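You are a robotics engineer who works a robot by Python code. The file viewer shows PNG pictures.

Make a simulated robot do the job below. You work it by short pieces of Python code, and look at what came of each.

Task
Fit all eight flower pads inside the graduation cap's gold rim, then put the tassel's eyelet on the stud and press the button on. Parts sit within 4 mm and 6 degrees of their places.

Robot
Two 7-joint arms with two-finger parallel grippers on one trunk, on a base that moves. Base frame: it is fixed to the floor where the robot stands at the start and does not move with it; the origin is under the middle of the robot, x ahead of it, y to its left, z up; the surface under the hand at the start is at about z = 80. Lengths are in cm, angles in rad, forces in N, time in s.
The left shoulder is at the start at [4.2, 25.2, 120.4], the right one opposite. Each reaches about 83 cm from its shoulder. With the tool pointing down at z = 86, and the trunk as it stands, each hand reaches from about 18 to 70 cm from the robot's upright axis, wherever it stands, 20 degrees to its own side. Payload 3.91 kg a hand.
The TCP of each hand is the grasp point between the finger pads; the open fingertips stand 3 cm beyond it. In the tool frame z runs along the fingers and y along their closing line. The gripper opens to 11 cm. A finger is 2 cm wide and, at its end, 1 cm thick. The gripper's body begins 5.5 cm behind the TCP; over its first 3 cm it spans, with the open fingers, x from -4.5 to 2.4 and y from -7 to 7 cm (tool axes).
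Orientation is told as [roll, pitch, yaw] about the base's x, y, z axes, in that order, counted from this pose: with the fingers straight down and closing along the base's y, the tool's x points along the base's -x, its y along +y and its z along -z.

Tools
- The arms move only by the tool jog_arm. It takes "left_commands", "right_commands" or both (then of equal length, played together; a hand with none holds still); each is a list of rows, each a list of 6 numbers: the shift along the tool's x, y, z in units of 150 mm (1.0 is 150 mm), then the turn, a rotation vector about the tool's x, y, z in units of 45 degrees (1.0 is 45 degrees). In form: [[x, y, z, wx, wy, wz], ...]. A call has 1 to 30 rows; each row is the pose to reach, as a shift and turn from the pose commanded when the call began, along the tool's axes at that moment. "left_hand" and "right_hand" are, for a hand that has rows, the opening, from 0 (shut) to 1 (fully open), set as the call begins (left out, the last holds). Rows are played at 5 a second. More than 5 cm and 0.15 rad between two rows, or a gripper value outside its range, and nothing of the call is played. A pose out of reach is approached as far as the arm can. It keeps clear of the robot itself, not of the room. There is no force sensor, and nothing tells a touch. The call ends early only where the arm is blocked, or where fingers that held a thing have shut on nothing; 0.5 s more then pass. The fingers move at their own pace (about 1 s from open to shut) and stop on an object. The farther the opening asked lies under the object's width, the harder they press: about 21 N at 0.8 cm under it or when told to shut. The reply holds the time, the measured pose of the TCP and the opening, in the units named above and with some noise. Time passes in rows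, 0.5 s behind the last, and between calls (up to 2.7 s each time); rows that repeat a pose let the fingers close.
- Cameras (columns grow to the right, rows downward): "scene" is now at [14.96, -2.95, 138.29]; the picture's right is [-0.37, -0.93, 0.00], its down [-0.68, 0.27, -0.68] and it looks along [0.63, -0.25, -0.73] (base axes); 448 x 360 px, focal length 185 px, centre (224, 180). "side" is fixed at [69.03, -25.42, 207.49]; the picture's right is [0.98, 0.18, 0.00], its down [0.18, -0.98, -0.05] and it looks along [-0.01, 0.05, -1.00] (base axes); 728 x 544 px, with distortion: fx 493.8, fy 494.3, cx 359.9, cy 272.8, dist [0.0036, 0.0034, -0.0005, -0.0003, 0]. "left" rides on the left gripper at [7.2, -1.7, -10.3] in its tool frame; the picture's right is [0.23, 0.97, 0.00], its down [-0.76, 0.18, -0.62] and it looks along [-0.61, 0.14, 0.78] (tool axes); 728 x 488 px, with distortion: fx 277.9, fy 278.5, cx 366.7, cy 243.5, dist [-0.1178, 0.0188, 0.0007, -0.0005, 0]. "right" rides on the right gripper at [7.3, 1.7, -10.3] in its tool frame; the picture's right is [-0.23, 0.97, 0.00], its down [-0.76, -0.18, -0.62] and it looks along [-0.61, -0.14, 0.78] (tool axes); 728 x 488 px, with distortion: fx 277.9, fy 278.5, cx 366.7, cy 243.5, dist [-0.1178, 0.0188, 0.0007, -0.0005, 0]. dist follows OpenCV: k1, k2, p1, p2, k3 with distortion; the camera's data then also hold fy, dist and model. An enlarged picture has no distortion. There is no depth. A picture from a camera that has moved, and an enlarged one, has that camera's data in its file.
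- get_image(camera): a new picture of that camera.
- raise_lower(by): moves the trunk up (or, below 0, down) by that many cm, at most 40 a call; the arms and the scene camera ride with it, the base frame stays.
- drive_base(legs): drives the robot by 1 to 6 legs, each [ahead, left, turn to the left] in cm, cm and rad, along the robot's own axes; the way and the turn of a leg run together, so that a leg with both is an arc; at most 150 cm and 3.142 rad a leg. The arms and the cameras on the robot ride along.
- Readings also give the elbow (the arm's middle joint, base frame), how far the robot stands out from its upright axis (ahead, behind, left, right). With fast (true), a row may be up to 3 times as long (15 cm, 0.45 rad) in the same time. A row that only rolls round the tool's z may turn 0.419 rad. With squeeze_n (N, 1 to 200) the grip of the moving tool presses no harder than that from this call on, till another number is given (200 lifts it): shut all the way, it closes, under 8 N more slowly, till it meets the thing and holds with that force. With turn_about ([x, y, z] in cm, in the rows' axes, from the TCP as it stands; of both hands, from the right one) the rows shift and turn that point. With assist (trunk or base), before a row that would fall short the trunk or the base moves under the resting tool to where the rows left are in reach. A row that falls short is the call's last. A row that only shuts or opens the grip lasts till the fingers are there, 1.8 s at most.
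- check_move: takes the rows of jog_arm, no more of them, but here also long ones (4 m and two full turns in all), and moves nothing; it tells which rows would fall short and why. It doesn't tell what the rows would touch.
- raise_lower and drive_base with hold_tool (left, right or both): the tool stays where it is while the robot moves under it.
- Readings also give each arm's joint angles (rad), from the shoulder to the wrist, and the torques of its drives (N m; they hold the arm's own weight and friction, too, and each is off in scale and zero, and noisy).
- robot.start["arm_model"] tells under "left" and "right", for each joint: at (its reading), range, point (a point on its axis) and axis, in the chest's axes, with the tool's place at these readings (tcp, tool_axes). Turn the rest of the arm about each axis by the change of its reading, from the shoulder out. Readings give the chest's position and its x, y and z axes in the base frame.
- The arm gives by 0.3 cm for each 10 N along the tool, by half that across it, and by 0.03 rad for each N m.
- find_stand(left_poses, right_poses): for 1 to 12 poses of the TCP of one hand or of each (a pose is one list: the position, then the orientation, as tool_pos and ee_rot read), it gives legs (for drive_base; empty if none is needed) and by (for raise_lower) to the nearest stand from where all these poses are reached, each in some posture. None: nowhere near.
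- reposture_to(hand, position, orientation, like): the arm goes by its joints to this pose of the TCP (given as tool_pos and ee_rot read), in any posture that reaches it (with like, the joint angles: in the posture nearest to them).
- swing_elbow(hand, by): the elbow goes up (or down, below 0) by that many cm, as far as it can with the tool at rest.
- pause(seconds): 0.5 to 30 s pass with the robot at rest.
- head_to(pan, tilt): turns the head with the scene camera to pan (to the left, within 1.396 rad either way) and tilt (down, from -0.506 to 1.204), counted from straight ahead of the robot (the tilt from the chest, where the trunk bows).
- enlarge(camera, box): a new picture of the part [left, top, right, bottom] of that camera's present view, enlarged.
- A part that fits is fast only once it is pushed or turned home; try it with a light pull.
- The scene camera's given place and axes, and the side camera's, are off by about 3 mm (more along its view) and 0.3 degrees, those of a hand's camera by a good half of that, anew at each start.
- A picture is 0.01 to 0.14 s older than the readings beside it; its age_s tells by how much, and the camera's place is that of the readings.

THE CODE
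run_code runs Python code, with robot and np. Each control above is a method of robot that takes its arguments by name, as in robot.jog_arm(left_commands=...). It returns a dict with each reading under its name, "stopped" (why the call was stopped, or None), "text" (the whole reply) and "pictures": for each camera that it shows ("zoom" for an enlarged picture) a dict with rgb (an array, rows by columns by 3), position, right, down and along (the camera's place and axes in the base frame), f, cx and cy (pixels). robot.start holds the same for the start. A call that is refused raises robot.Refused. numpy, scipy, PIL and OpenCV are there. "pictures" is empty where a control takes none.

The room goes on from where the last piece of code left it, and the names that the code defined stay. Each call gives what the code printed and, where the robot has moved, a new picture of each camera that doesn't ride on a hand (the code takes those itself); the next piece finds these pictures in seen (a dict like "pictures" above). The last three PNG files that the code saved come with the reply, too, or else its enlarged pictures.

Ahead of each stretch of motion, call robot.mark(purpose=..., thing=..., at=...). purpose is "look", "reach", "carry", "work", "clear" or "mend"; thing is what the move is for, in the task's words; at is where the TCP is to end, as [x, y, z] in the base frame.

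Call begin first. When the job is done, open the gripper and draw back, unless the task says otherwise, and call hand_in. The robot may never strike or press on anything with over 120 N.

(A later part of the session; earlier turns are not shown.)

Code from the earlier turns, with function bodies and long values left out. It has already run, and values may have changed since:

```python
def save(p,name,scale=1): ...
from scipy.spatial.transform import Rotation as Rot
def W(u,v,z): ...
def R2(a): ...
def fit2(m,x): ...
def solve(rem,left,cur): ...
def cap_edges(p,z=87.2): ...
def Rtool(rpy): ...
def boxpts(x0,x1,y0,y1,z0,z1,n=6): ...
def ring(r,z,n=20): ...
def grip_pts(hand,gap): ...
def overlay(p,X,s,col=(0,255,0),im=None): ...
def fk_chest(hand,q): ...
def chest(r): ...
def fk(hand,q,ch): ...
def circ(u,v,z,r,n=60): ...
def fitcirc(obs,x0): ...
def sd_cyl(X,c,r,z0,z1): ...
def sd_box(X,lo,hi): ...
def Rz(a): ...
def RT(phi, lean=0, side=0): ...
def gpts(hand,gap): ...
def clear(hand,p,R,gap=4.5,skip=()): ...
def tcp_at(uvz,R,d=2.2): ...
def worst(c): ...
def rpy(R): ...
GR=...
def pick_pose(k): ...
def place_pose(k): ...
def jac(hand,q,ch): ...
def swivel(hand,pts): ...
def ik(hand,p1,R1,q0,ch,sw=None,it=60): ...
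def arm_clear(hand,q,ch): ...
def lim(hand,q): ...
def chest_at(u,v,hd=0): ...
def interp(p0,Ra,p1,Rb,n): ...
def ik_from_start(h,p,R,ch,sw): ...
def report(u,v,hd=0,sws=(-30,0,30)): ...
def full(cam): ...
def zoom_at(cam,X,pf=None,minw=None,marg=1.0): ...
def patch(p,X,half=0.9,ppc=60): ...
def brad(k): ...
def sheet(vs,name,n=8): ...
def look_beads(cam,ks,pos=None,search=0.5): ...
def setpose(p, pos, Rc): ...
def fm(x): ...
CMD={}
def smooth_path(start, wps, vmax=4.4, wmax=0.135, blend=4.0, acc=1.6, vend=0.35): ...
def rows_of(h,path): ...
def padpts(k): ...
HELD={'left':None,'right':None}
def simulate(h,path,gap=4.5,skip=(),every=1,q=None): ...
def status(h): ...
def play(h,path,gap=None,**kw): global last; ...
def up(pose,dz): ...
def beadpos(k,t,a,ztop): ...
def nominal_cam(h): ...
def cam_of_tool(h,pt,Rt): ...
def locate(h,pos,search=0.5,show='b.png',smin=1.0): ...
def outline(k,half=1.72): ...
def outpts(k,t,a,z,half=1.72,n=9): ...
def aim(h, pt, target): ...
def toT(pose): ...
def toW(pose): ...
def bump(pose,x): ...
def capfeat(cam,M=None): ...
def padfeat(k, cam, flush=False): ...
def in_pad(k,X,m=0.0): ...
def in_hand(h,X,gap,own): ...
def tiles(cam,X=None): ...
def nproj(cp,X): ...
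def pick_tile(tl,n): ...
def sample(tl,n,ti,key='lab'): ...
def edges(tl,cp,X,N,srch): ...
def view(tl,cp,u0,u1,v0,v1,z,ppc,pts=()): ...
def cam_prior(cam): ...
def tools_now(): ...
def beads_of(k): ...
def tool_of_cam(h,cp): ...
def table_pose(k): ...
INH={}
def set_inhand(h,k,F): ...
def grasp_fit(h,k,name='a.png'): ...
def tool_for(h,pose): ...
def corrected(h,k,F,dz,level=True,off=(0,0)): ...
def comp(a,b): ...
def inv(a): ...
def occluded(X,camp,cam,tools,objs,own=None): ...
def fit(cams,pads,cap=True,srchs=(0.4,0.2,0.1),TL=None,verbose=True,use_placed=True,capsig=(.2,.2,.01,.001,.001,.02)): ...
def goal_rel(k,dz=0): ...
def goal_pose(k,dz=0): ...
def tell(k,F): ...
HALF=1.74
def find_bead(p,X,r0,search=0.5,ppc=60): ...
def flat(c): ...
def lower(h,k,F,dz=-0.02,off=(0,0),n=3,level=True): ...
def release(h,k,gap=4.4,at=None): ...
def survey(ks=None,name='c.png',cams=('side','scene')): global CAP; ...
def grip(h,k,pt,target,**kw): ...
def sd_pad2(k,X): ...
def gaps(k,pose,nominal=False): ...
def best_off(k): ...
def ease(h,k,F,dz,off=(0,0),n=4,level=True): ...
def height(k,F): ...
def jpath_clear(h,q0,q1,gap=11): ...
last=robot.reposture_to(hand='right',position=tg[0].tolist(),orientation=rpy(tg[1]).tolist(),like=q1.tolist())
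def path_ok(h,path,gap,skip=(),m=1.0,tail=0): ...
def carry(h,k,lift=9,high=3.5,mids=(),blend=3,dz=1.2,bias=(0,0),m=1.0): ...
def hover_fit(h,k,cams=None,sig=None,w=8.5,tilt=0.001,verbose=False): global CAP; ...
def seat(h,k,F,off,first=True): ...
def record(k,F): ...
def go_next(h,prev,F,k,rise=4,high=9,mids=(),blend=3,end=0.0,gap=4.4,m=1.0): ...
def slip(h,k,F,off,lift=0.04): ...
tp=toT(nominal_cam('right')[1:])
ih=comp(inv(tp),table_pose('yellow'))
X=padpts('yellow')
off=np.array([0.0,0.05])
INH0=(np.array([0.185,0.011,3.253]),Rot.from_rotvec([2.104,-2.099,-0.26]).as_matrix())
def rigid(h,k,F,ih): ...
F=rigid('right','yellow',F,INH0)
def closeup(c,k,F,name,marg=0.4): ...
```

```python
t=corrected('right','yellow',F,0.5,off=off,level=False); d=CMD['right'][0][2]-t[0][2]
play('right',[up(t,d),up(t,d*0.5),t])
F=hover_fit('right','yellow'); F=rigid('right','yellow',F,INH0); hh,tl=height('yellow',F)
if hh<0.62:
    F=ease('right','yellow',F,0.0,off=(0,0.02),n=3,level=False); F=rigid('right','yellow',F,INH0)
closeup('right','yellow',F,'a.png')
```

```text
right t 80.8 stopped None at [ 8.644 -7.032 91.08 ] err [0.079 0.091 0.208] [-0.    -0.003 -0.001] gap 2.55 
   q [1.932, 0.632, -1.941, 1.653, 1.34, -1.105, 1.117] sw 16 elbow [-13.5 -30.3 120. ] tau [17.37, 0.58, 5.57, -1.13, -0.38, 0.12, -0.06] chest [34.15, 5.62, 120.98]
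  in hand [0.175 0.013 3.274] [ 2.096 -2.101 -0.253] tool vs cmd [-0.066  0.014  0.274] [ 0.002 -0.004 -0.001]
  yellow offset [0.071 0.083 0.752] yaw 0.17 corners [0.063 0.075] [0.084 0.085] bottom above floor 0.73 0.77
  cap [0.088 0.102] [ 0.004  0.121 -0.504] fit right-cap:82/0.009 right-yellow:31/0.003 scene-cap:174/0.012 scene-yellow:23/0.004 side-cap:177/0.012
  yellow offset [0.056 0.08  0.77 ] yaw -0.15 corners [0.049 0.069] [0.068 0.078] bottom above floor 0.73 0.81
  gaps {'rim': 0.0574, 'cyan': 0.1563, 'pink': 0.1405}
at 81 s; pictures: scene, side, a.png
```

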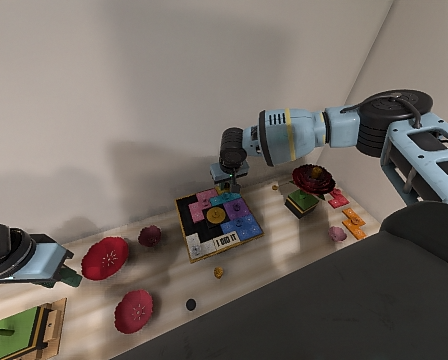

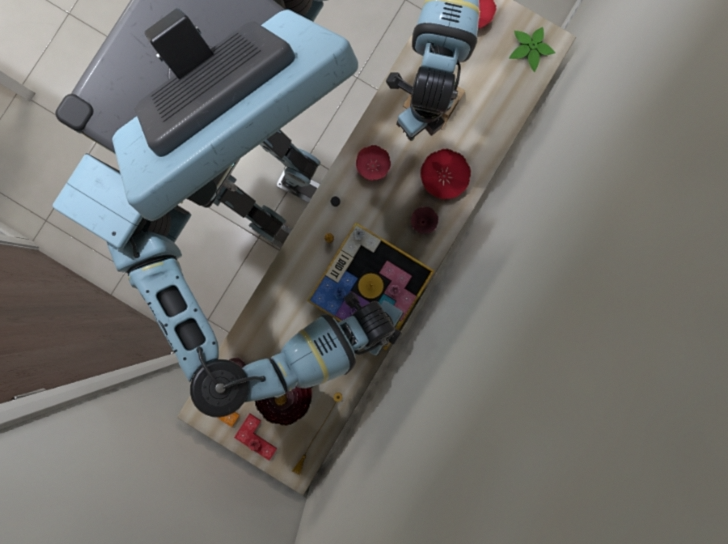

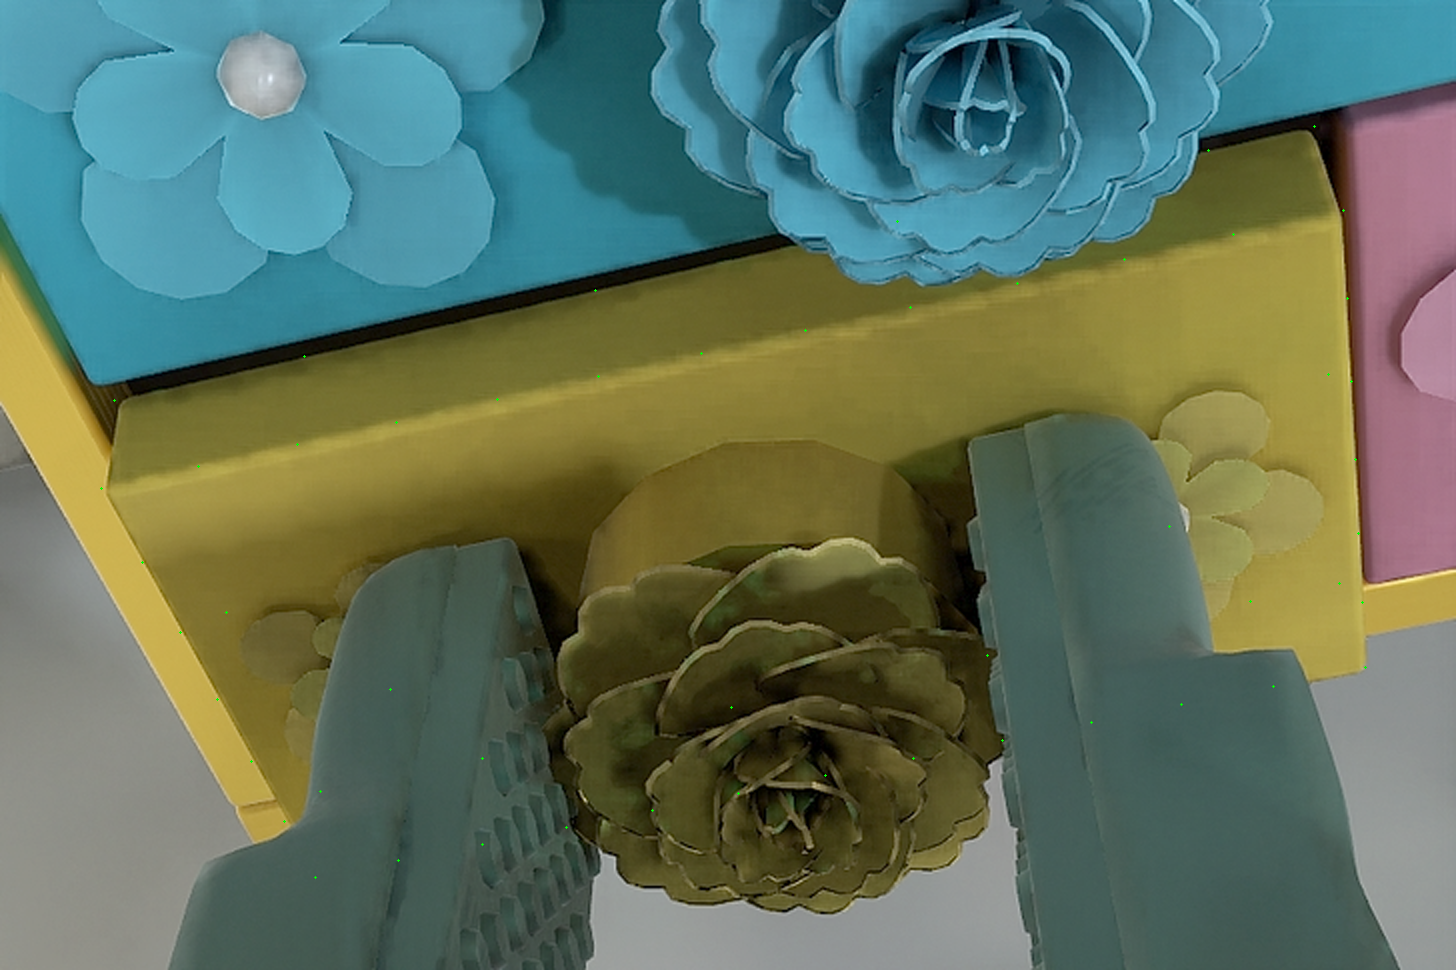

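```python
F=slip('right','yellow',F,(-0.025,0.05),lift=0.08); F=rigid('right','yellow',F,INH0); hh,tl=height('yellow',F)
if hh<0.68:
    F=ease('right','yellow',F,0.0,off=(-0.02,0.02),n=3,level=False); F=rigid('right','yellow',F,INH0)
closeup('right','yellow',F,'a.png')
```

```text
right t 81.4 stopped None at [ 8.394 -7.107 91.03 ] err [-0.088  0.047  0.058] [ 0.    -0.002 -0.004] gap 2.55 
   q [1.93, 0.634, -1.941, 1.658, 1.339, -1.105, 1.121] sw 15 elbow [-13.6 -30.1 120.1] tau [18.98, 0.92, 6.87, -0.76, -0.35, 0.09, -0.15] chest [34.15, 5.62, 120.98]
  in hand [0.173 0.01  3.274] [ 2.097 -2.103 -0.25 ] tool vs cmd [-0.127  0.088  0.118] [ 0.002 -0.003 -0.003]
  yellow offset [-0.075  0.123  0.695] yaw 0.21 corners [-0.083  0.115] [-0.057  0.128] bottom above floor 0.68 0.71
  cap [0.087 0.102] [-0.003  0.111 -0.496] fit right-cap:83/0.009 right-yellow:21/0.002 scene-cap:174/0.012 scene-yellow:21/0.006 side-cap:176/0.013
  gaps {'rim': 0.1825, 'cyan': 0.0249, 'pink': 0.0813}
  yellow offset [-0.091  0.124  0.712] yaw -0.12 corners [-0.096  0.113] [-0.082  0.121] bottom above floor 0.68 0.75
  gaps {'rim': 0.2068, 'cyan': 0.0106, 'pink': 0.0955}
at 81 s; pictures: scene, side, a.png
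```

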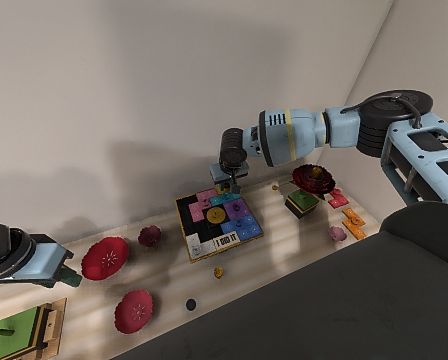

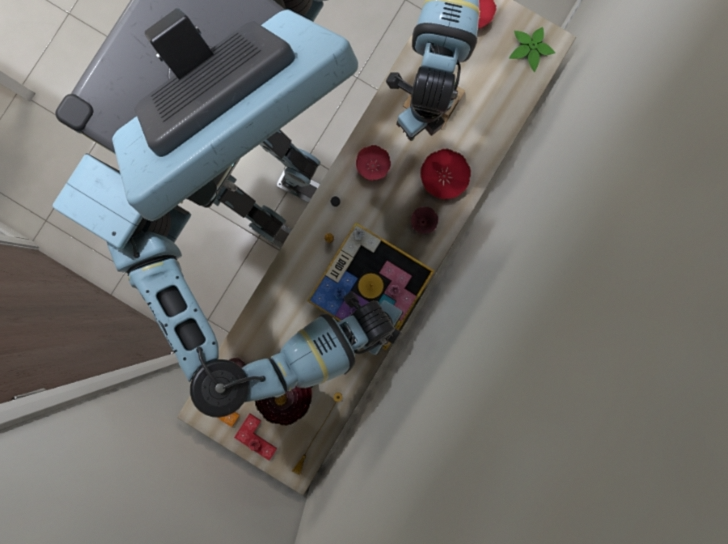

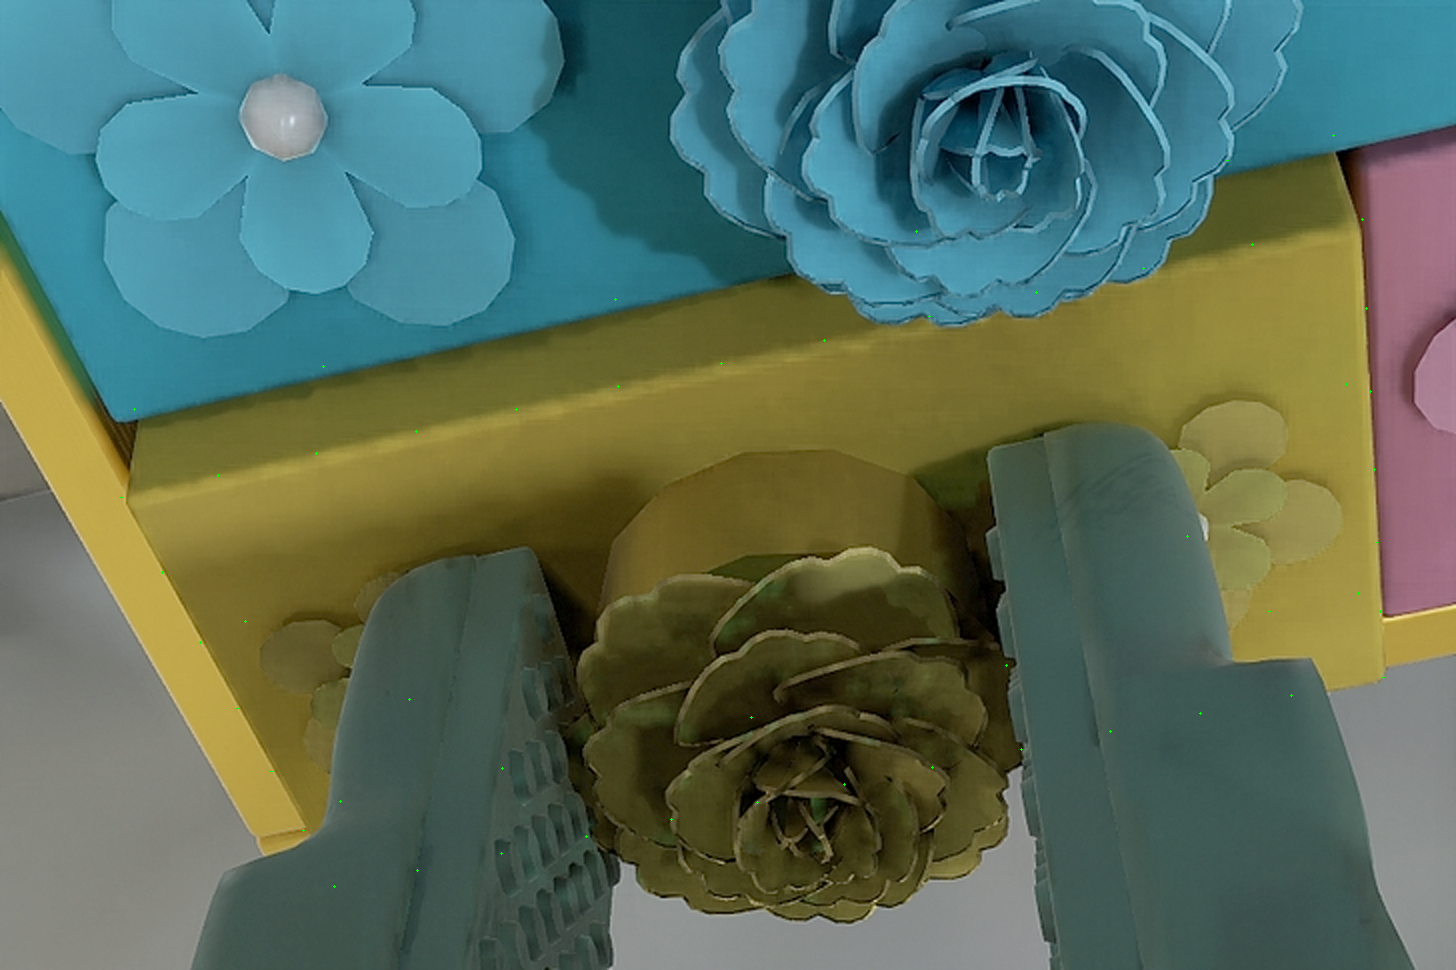

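```python
F=ease('right','yellow',F,0.03,off=(-0.05,0.04),n=4,level=False); F=rigid('right','yellow',F,INH0)
closeup('scene','yellow',F,'b.png')
```

```text
right t 82.4 stopped None at [ 8.583 -7.291 90.36 ] err [ 0.062 -0.051  0.052] [ 0.001 -0.001  0.002] gap 2.55 
   q [1.918, 0.632, -1.943, 1.646, 1.332, -1.094, 1.107] sw 16 elbow [-13.8 -30.3 119.5] tau [18.55, 0.59, 6.64, -0.5, -0.41, 0.04, -0.09] chest [34.16, 5.62, 120.98]
  in hand [0.18  0.005 3.228] [ 2.103 -2.105 -0.248] tool vs cmd [-0.038  0.033  0.135] [ 0.002 -0.002  0.004]
  yellow offset [ 0.018 -0.028  0.096] yaw 0.51 corners [-0.006 -0.048] [ 0.057 -0.016] bottom above floor 0.06 0.13
  cap [0.096 0.099] [ 0.018  0.128 -0.418] fit right-cap:79/0.009 right-yellow:20/0.002 scene-cap:175/0.013 scene-yellow:12/0.007 side-cap:180/0.013
  gaps {'rim': 0.068, 'cyan': 0.1023, 'pink': 0.2249}
  yellow offset [ 0.019 -0.021  0.07 ] yaw 0.30 corners [ 0.002 -0.038] [ 0.04  -0.019] bottom above floor 0.03 0.11
  gaps {'rim': 0.0853, 'cyan': 0.1104, 'pink': 0.2275}
at 82 s; pictures: scene, side, a.png, b.png
```

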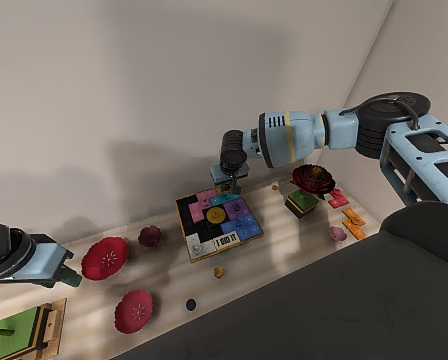

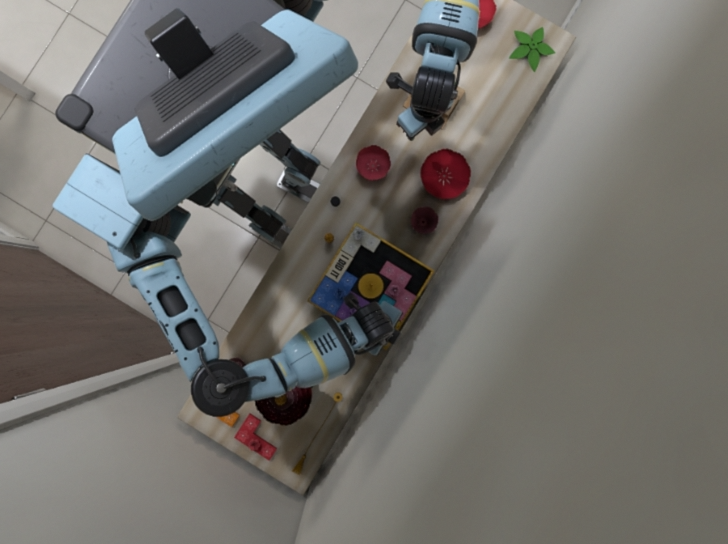

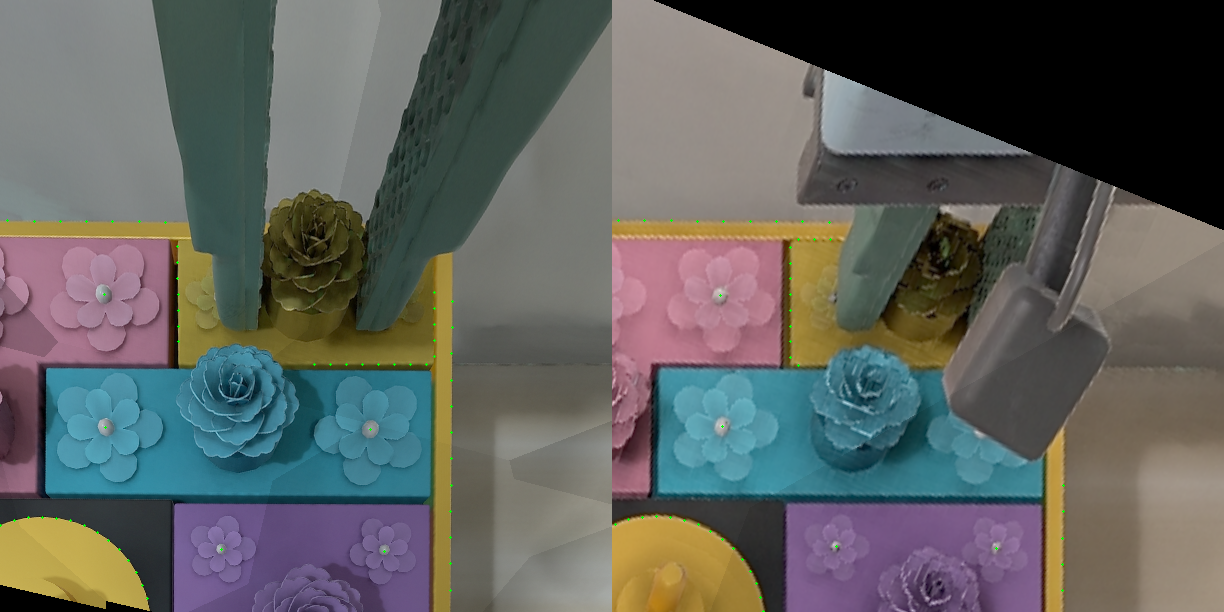

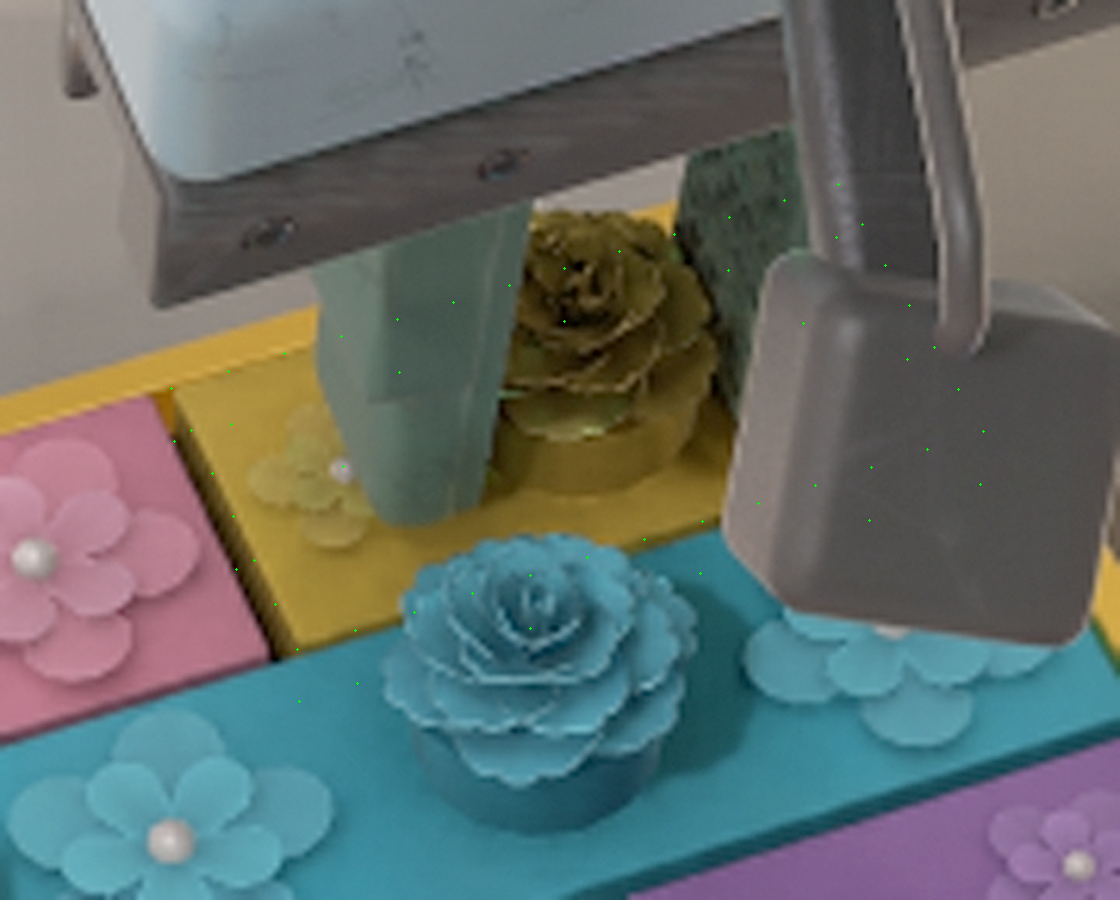

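```python
HELD['right']=None; record('yellow',F); c=CMD['right']
GR['orange']=('right',-60,0); pk=pick_pose('orange')
for mids in ([(W(-12,-22,101),RT(-25,3)),(W(-17,-38,100),RT(-50,0))],[(W(-13,-22,99),RT(-20,0)),(W(-18,-36,98),RT(-40,0))],[(W(-11,-25,104),RT(-30,3))]):
    path=smooth_path(c,[up(c,4)]+mids+[up(pk,10),pk],blend=4); path_ok('right',path[2:],4.4)
mids=[(W(-12,-22,101),RT(-25,3)),(W(-17,-38,100),RT(-50,0))]
simulate('right',smooth_path(c,[up(c,4)]+mids+[up(pk,10),pk],blend=4),every=2)
```

```text
rows 16 hand flower 2.0 arm rwall 2.0 held - j4 0.19 sw 19 every row is in reach
rows 16 hand roses 2.6 arm rwall 2.0 held - j4 0.18 sw 19 every row is in reach
rows 16 hand flower 0.3 arm rwall 2.1 held - j4 0.26 sw 19 every row is in reach
0 [ 8.5 -7.2 91.4] sw 15 j3 0.63 | hand roses 0.8 | arm back 8.5 |  
2 [ 4.9 -9.9 95.5] sw 14 j3 0.64 | hand roses 3.0 | arm back 11.4 |  
4 [ -1.9 -14.7  97.7] sw 12 j4 0.44 | hand roses 6.1 | arm rwall 10.1 |  
6 [ -8.6 -19.6  99.9] sw 7 j4 0.25 | hand flower 3.0 | arm rwall 5.9 |  
8 [-13.4 -26.5 100.7] sw 2 j4 0.19 | hand flower 3.3 | arm rwall 2.9 |  
10 [-16.  -34.7 100.2] sw -3 j4 0.30 | hand flower 2.6 | arm rwall 2.2 |  
12 [-16.9 -42.1  96.4] sw -1 j6 0.49 | hand flower 6.4 | arm rwall 2.6 |  
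14 [-16.8 -44.8  89.3] sw 9 j3 0.41 | hand rwall 5.6 | arm rwall 2.4 |  
16 [-16.8 -44.8  84.9] sw 17 j3 0.29 | hand bowl4 5.5 | arm rwall 2.2 |  
17 [-16.8 -44.8  84.1] sw 19 j3 0.27 | hand bowl4 5.5 | arm rwall 2.2 |  
every row is in reach
at 82 s; pictures: scene, side
```

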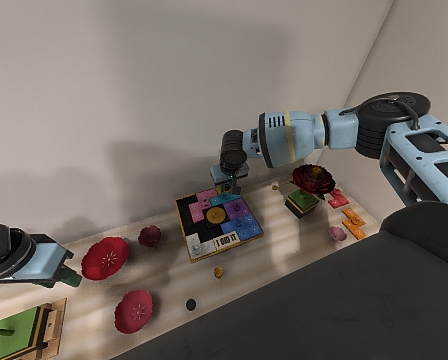

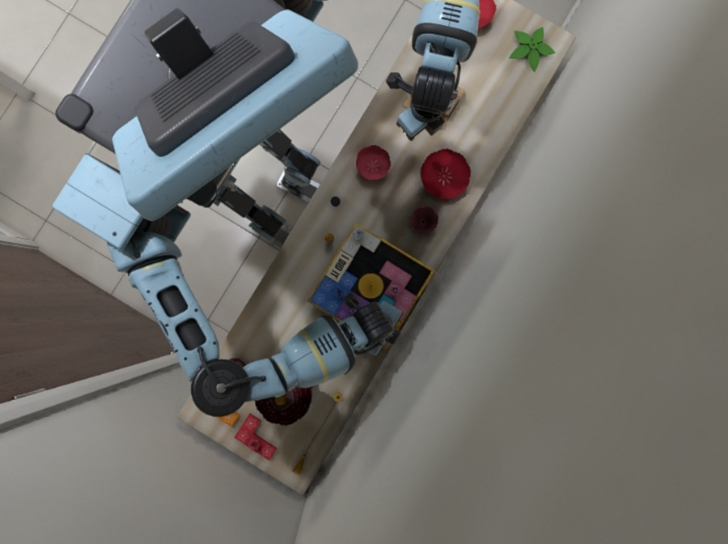

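```python
mids=[(W(-14,-21,98),RT(-20,0)),(W(-19,-36,97),RT(-40,0))]
pk,pt=go_next('right','yellow',F,'orange',mids=mids,high=9,blend=4,gap=4.2)
Fs=survey()
```

```text
rows 16 hand roses 2.5 arm rwall 2.0 held - j4 0.14 sw 19 every row is in reach
right t 83.0 stopped None at [ 8.583 -7.291 90.36 ] err [ 0.062 -0.051  0.052] [ 0.001 -0.001  0.002] gap 4.16 
   q [1.918, 0.632, -1.943, 1.648, 1.332, -1.094, 1.108] sw 16 elbow [-13.8 -30.3 119.5] tau [18.64, 0.88, 6.87, -0.49, -0.34, 0.11, -0.13] chest [34.16, 5.61, 120.97]
right t 87.1 stopped None at [-16.912 -44.685  84.21 ] err [-0.066  0.091  0.11 ] [ 0.    -0.003 -0.003] gap 4.16 
   q [2.061, 1.702, -2.25, 1.808, 1.414, -1.073, 1.203] sw 20 elbow [-43.8 -46.1 118.3] tau [5.65, -1.08, 6.27, 0.69, -0.3, 0.06, -0.13] chest [34.15, 5.73, 121.17]
  right [-0.108 -0.045  0.017  0.002  0.002 -0.001] orange:69/0.002 or_b1:2/0.009 or_b2:2/0.008
  orange at [-16.843 -44.775  80.82 ] yaw -1.22 normal [-0.     0.001] sd [0.02  0.02  0.01  0.002 0.002 0.003]
  tool off the grasp [-0.152  0.079  0.166]
  side [ 0. -0. -0. -0. -0. -0.] cap:222/0.010 pi_b1:2/0.004 pi_b2:2/0.003 pi_b3:2/0.004 pi_b4:2/0.006 cy_b1:2/0.005 cy_b2:2/0.002 blue_b1:2/0.001 blue_b2:2/0.004 blue_b3:2/0.004 blue_b4:2/0.004 pur_b1:2/0.004 pur_b2:2/0.004 pur_b3:2/0.009 pur_b4:2/0.007 wh_b1:2/0.012 wh_b2:2/0.009 ye_b1:2/0.007 ye_b2:2/0.003
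  scene [-0.089  0.014  0.041 -0.    -0.001  0.   ] cap:188/0.012 pi_b1:2/0.003 pi_b2:2/0.002 pi_b3:2/0.009 pi_b4:2/0.011 cy_b1:2/0.002 cy_b2:2/0.001 blue_b1:2/0.005 blue_b2:2/0.007 blue_b3:2/0.003 blue_b4:2/0.005 pur_b1:2/0.001 pur_b2:2/0.005 pur_b3:2/0.004 pur_b4:2/0.001 wh_b1:2/0.010 wh_b2:2/0.008 ye_b1:2/0.007 ye_b2:2/0.003
  cap at [ 0.096  0.095 87.196] turn deg [ 0.024  0.135 -0.425]
  pink at [ 5.555  1.981 87.183] yaw -90.74 normal [0.002 0.001] sd [0.01  0.009 0.016 0.004 0.004 0.001]
  cyan at [ 5.461 -5.316 87.187] yaw -90.50 normal [-0. -0.] sd [0.011 0.01  0.018 0.004 0.006 0.002]
  blue at [-5.389 -5.349 87.165] yaw -0.44 normal [0.001 0.   ] sd [0.009 0.01  0.018 0.004 0.005 0.001]
  purple at [-0.057 -7.063 87.189] yaw -0.28 normal [ 0.001 -0.003] sd [0.01  0.009 0.016 0.004 0.004 0.002]
  white at [-8.932  9.223 87.17 ] yaw 89.65 normal [ 0.001 -0.002] sd [0.018 0.017 0.026 0.006 0.006 0.005]
  yellow at [ 9.064 -7.112 87.181] yaw -89.70 normal [-0.     0.001] sd [0.012 0.011 0.018 0.005 0.006 0.003]
  pink offset [ 0.045  0.127 -0.001] yaw -0.31 corners [0.015 0.096] [0.074 0.155] bottom above floor -0.01 0.01
  cyan offset [0.005 0.03  0.006] yaw -0.08 corners [-0.     0.028] [0.014 0.032] bottom above floor 0.0 0.01
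  blue offset [-0.044 -0.084 -0.042] yaw -0.01 corners [-0.044 -0.085] [-0.042 -0.084] bottom above floor -0.05 -0.03
  purple offset [-0.1    0.042 -0.005] yaw 0.15 corners [-0.108  0.035] [-0.09   0.053] bottom above floor -0.02 0.01
  white offset [-0.096  0.062 -0.051] yaw 0.07 corners [-0.097  0.06 ] [-0.088  0.069] bottom above floor -0.06 -0.04
  yellow offset [0.021 0.061 0.009] yaw 0.73 corners [-0.022  0.037] [0.068 0.082] bottom above floor 0.0 0.02
at 87 s; pictures: scene, side, b.png, c.png
```

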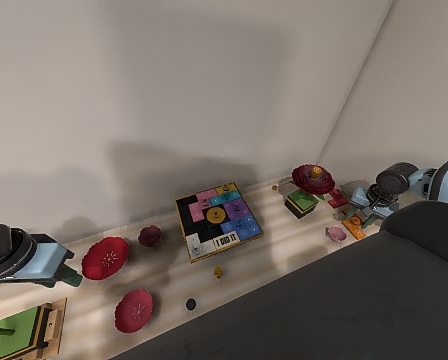

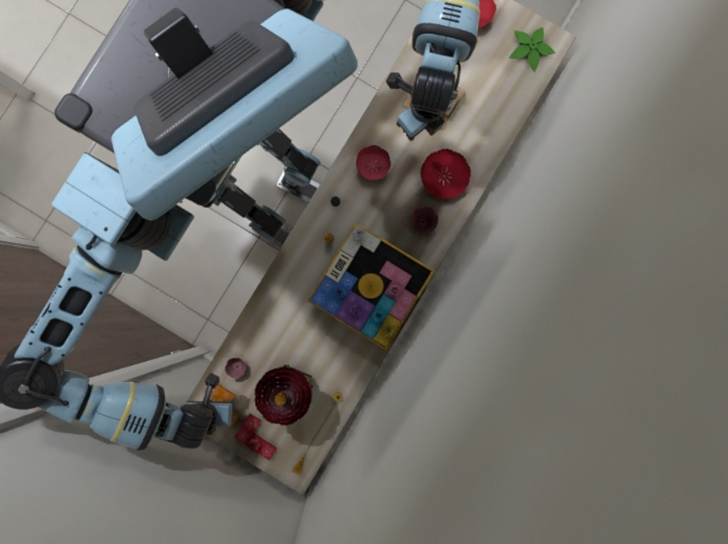

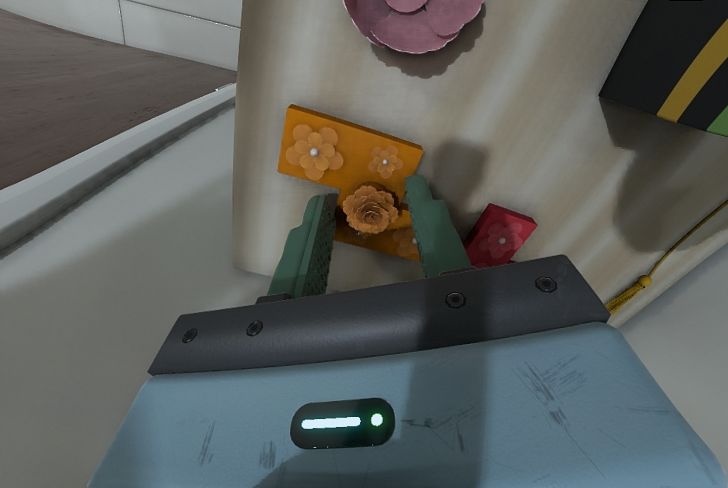

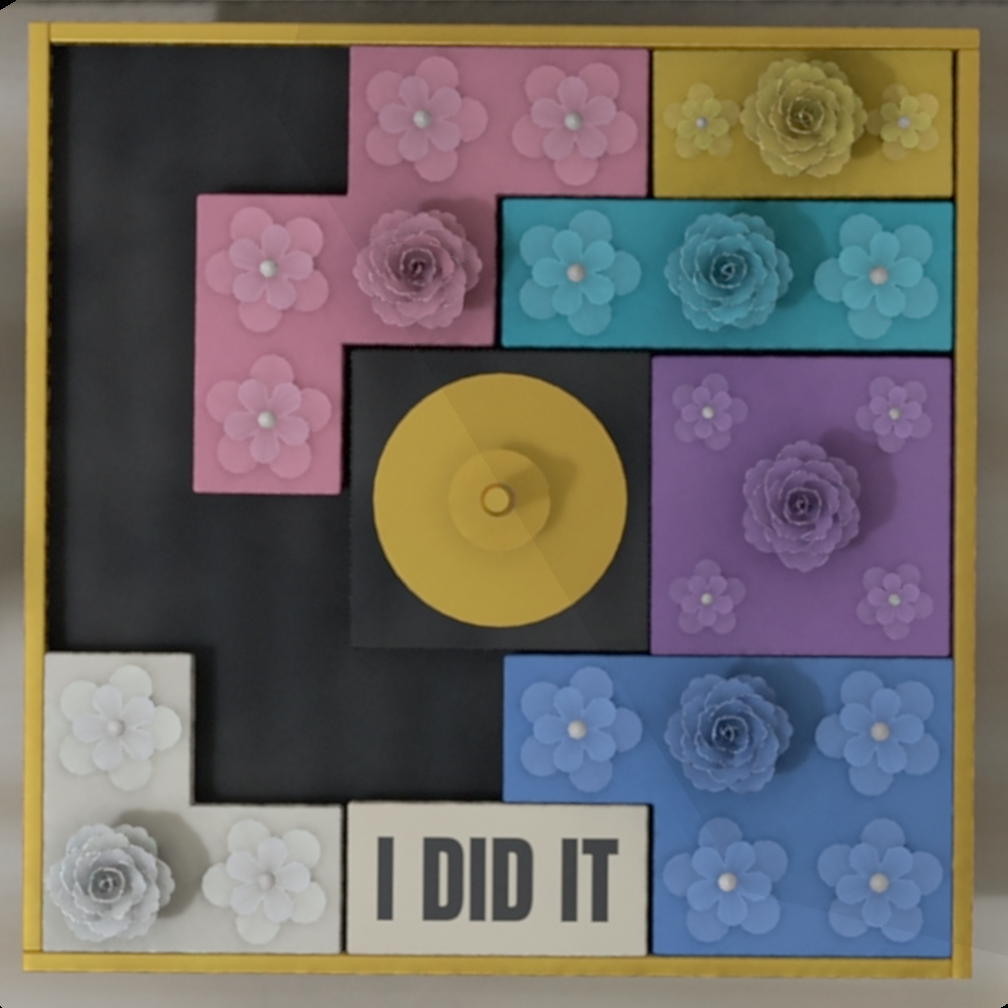

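```python
play('right',[CMD['right']],gap=1.3,squeeze_n=15); F=grasp_fit('right','orange','b.png'); INH0=INH['right']
assert last['right_finger_gap']>2.3
F,off=carry('right','orange',lift=9,mids=[(W(-19,-36,96),RT(-46,0)),(W(-15,-20,97),RT(-18,0))],high=4.5,dz=1.1,blend=3.5,bias=(0.03,-0.05))
```

```text
right t 87.8 stopped None at [-16.929 -44.67   84.17 ] err [-0.083  0.106  0.07 ] [ 0.    -0.003 -0.003] gap 2.58 
   q [2.061, 1.703, -2.25, 1.81, 1.412, -1.072, 1.203] sw 19 elbow [-44.2 -46.1 118.2] tau [5.83, -2.22, 6.08, 0.31, -0.13, -0.01, -0.16] chest [34.16, 5.72, 121.16]
  right [-0.03   0.001  0.018  0.002  0.    -0.   ] orange:63/0.003 or_b1:2/0.009 or_b2:2/0.007
  orange at [-16.825 -44.777  80.819] yaw -1.18 normal [0.    0.002] sd [0.08  0.079 0.02  0.003 0.003 0.004]
  in hand [-0.171 -0.001  3.416] [1.545 2.735 0.007] tool vs cmd [-0.071  0.141  0.135] [ 0.002 -0.002 -0.002]
orange aim [0. 0.] {'rim': 0.125, 'hub': 0.12, 'plaque': 0.12, 'blue': 0.2038, 'white': 0.184, 'pink': 0.1759}
rows 18 hand roses 4.1 arm rwall 2.1 held flower 0.3 j4 0.11 sw 15 every row is in reach
0 [-16.8 -44.8  85.2] sw 18 j3 0.34 | hand rwall 5.6 | arm rwall 2.3 | held bowl4 4.1 
1 [-16.8 -44.8  87.9] sw 13 j3 0.41 | hand rwall 5.6 | arm rwall 2.4 | held bowl4 4.1 
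2 [-17.  -44.3  92. ] sw 6 j3 0.51 | hand flower 5.8 | arm rwall 2.6 | held bowl4 4.6 
3 [-17.8 -40.9  94.4] sw 3 j4 0.45 | hand flower 5.8 | arm rwall 2.8 | held bowl4 5.2 
4 [-18.6 -36.8  95.6] sw 1 j4 0.31 | hand flower 5.1 | arm rwall 2.8 | held flower 3.7 
5 [-18.1 -32.5  96.2] sw 2 j4 0.21 | hand flower 4.9 | arm rwall 2.4 | held flower 1.7 
6 [-17.1 -28.2  96.5] sw 3 j4 0.15 | hand flower 5.2 | arm rwall 2.1 | held flower 0.3 
7 [-16.  -24.   96.7] sw 6 j4 0.12 | hand flower 6.2 | arm rwall 3.1 | held flower 2.5 
8 [-14.8 -19.8  96.9] sw 8 j4 0.11 | hand flower 7.1 | arm rwall 4.6 | held flower 5.5 
9 [-13.1 -15.8  96.9] sw 10 j4 0.14 | hand cap 7.1 | arm rwall 6.8 | held cap 5.5 
10 [-11.3 -11.8  96.7] sw 12 j4 0.20 | hand roses 6.5 | arm rwall 9.7 | held roses 3.5 
11 [-9.5 -7.8 96.6] sw 13 j4 0.27 | hand roses 4.6 | arm rwall 13.0 | held roses 3.0 
12 [-7.7 -3.8 96.5] sw 14 j4 0.37 | hand roses 4.1 | arm rwall 16.7 | held roses 2.9 
13 [-5.9  0.2 96.4] sw 15 j4 0.48 | hand roses 4.3 | arm back 15.3 | held roses 2.8 
14 [-4.4  3.5 96.1] sw 15 j4 0.58 | hand roses 4.5 | arm back 13.7 | held roses 2.8 
15 [-3.6  5.3 94.3] sw 15 j4 0.66 | hand roses 3.3 | arm back 12.9 | held roses 1.6 
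16 [-3.6  5.4 92.5] sw 15 j3 0.64 | hand cap 2.3 | arm back 12.8 | held cap 1.1 
17 [-3.6  5.4 91.7] sw 15 j3 0.64 | hand cap 1.5 | arm back 12.8 | held cap 0.3 
every row is in reach
Traceback (most recent call last):
  File "code73", line 4, in <module>
    F,off=carry('right','orange',lift=9,mids=[(W(-19,-36,96),RT(-46,0)),(W(-15,-20,97),RT(-18,0))],high=4.5,dz=1.1,blend=3.5,bias=(0.03,-0.05))
          ~~~~~^^^^^^^^^^^^^^^^^^^^^^^^^^^^^^^^^^^^^^^^^^^^^^^^^^^^^^^^^^^^^^^^^^^^^^^^^^^^^^^^^^^^^^^^^^^^^^^^^^^^^^^^^^^^^^^^^^^^^^^^^^^^^^^^
  File "code54", line 19, in carry
    if not path_ok(h,path,2.6,tail=3,m=m): simulate(h,path,2.6); raise RuntimeError('path')
                                                                 ^^^^^^^^^^^^^^^^^^^^^^^^^^
RuntimeError: path
at 88 s; pictures: scene, side, b.png
```

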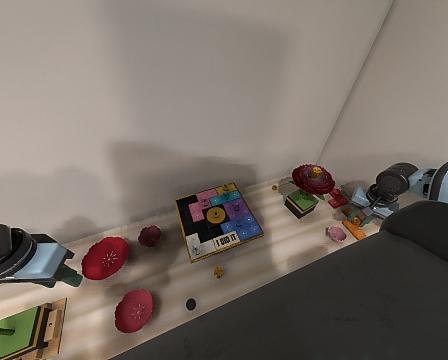

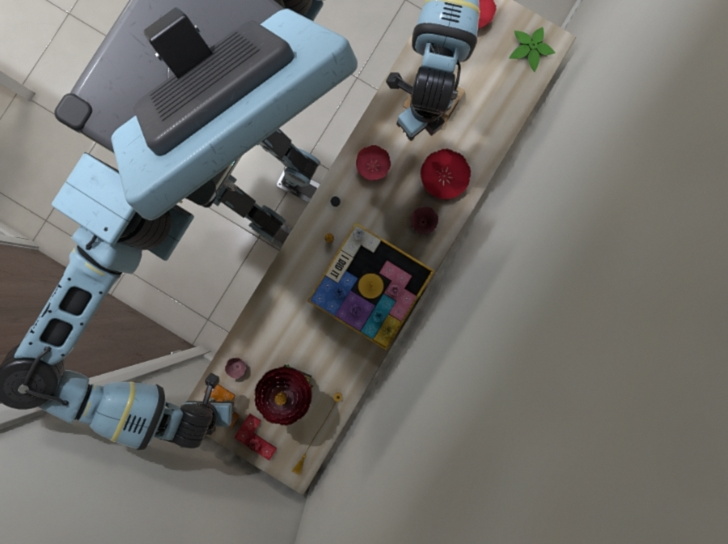

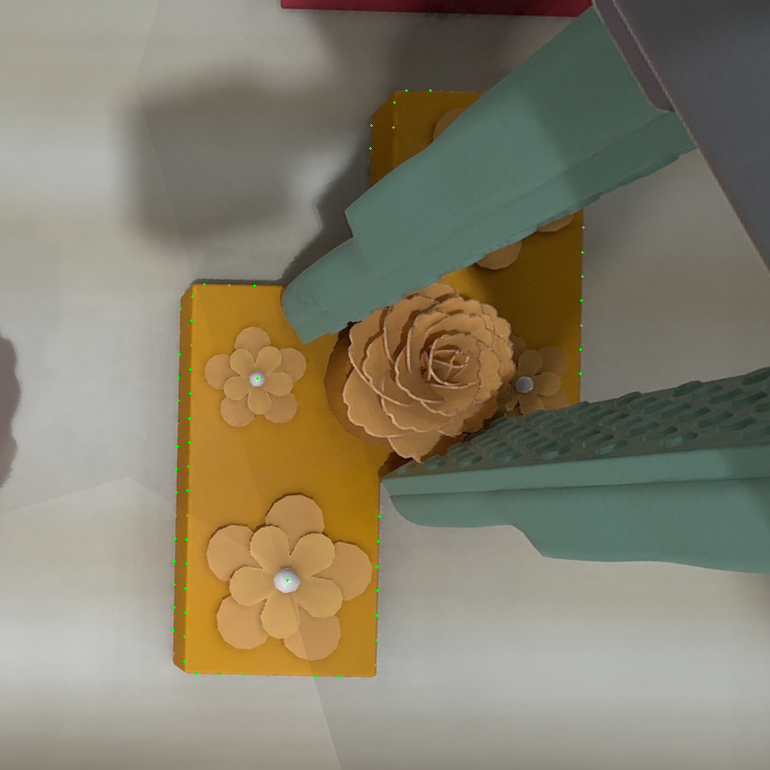

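```python
F,off=carry('right','orange',lift=8,mids=[(W(-19,-36,92.5),RT(-46,0)),(W(-19,-27,92.5),RT(-30,-2)),(W(-15.5,-18,95.5),RT(-14,-2))],high=5,dz=1.1,blend=3.5,bias=(0.03,-0.05),m=1.5)
```

```text
orange aim [0. 0.] {'rim': 0.125, 'hub': 0.12, 'plaque': 0.12, 'blue': 0.2038, 'white': 0.184, 'pink': 0.1759}
rows 18 hand flower 3.2 arm rwall 2.2 held roses 2.4 j4 0.10 sw 16 every row is in reach
right t 91.8 stopped None at [-3.606  5.34  91.73 ] err [-0.037 -0.038  0.024] [ 0.004 -0.002  0.006] gap 2.57 
   q [1.906, 0.415, -1.871, 1.836, 1.501, -1.276, 0.89] sw 11 elbow [-10.3 -23.5 119.7] tau [17.42, 1.42, 6.74, -0.28, -0.22, 0.12, -0.15] chest [34.25, 5.66, 121.05]
  in hand [-0.17   0.001  3.408] [-1.543 -2.735 -0.009] tool vs cmd [-0.022  0.002  0.116] [0.004 0.003 0.004]
  orange offset [-0.006 -0.03   1.218] yaw 0.21 corners [-0.027 -0.042] [ 0.012 -0.016] bottom above floor 1.21 1.23
  cap [0.095 0.094] [ 0.049  0.033 -0.435] fit right-cap:106/0.013 right-orange:63/0.004 scene-cap:75/0.012 scene-orange:55/0.005 side-cap:100/0.012
  gaps {'rim': 0.1409, 'hub': 0.0921, 'plaque': 0.1204, 'blue': 0.1618, 'white': 0.1904, 'pink': 0.1781}
at 92 s; pictures: scene, side, a.png
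```

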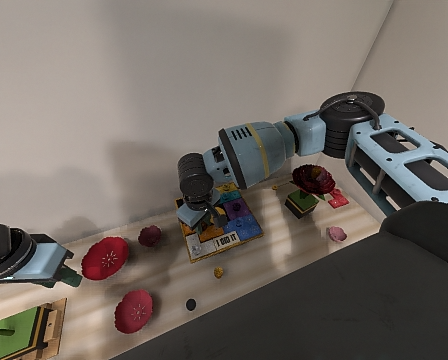

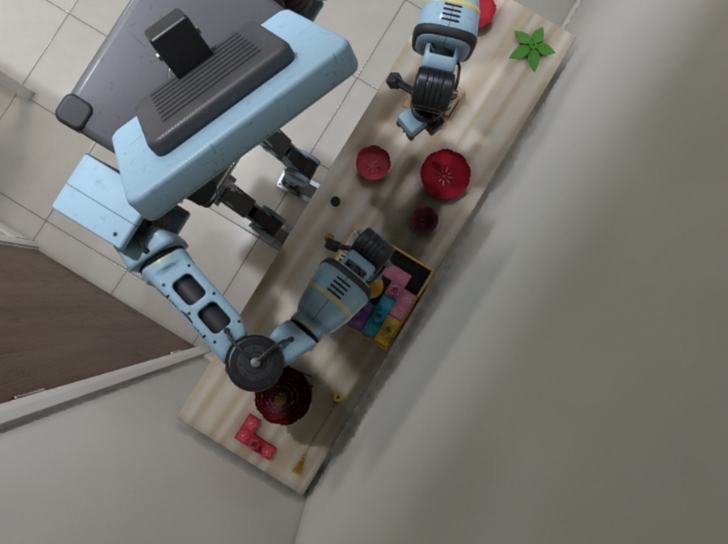

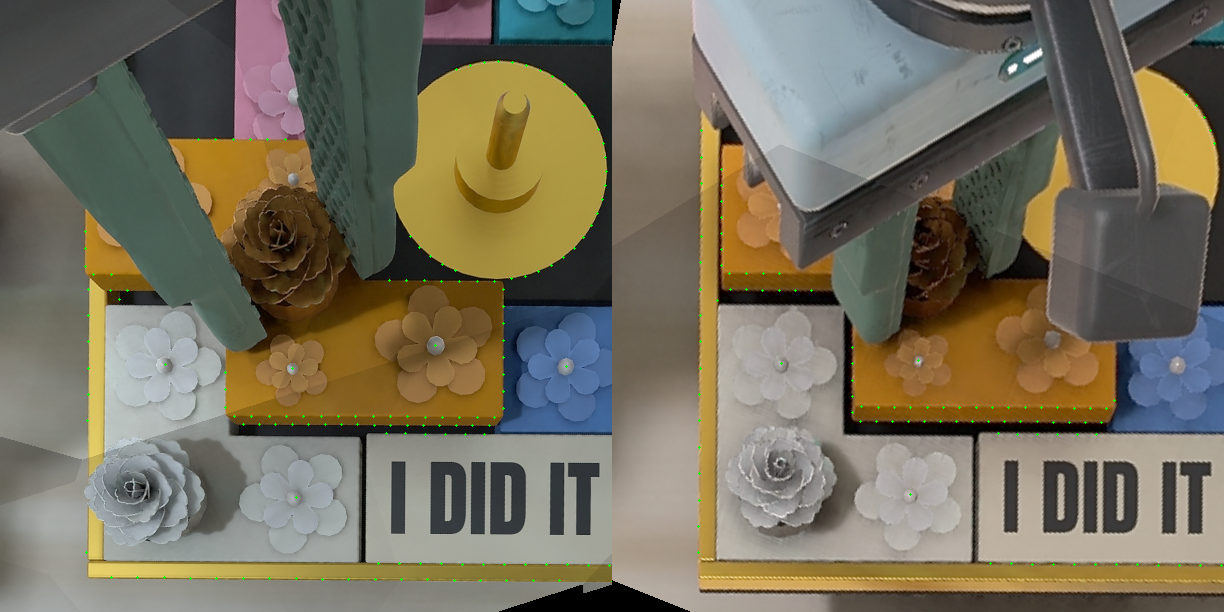

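```python
INH0=INH['right']
F=ease('right','orange',F,0.55,off=(-0.02,-0.01),n=3,level=False); hh,tl=height('orange',F)
if hh<0.68 and tl<0.02: F=ease('right','orange',F,0.02,off=(-0.05,0.0),n=3,level=False)
```

```text
right t 92.7 stopped None at [-3.353  5.351 91.   ] err [ 0.231 -0.047 -0.032] [ 0.003  0.    -0.003] gap 2.57 
   q [1.894, 0.412, -1.876, 1.827, 1.489, -1.271, 0.899] sw 11 elbow [-10.5 -23.2 119. ] tau [17.7, 0.52, 6.77, 0.11, -0.24, 0.06, -0.14] chest [34.25, 5.66, 121.05]
  in hand [-0.17  -0.001  3.408] [-1.542 -2.735 -0.009] tool vs cmd [0.042 0.034 0.109] [ 0.004  0.003 -0.001]
  orange offset [0.045 0.019 0.537] yaw -0.36 corners [ 0.008 -0.003] [0.076 0.042] bottom above floor 0.53 0.55
  cap [0.095 0.093] [ 0.049  0.023 -0.426] fit right-cap:104/0.015 right-orange:47/0.003 scene-cap:70/0.011 scene-orange:29/0.009 side-cap:103/0.012
  gaps {'rim': 0.1055, 'hub': 0.0909, 'plaque': 0.1285, 'blue': 0.2268, 'white': 0.1417, 'pink': 0.1401}
right t 93.5 stopped None at [-3.739  5.406 90.48 ] err [-0.061  0.027 -0.03 ] [ 0.004 -0.002  0.   ] gap 2.57 
   q [1.883, 0.41, -1.88, 1.826, 1.477, -1.264, 0.894] sw 11 elbow [-10.8 -23.6 118.8] tau [16.73, 0.58, 6.12, -0.01, -0.33, 0.05, -0.1] chest [34.23, 5.66, 121.05]
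  in hand [-0.161  0.008  3.406] [-1.54  -2.736 -0.022] tool vs cmd [0.037 0.003 0.123] [0.002 0.002 0.001]
  orange offset [-0.059 -0.032  0.036] yaw 0.04 corners [-0.058 -0.038] [-0.05  -0.033] bottom above floor 0.01 0.06
  cap [0.092 0.092] [ 0.003  0.003 -0.424] fit right-cap:102/0.010 right-orange:44/0.018 scene-cap:71/0.010 scene-orange:27/0.038 side-cap:103/0.010
  gaps {'rim': 0.1579, 'hub': 0.0848, 'plaque': 0.0675, 'blue': 0.1661, 'white': 0.1559, 'pink': 0.2289}
at 94 s; pictures: scene, side, a.png
```

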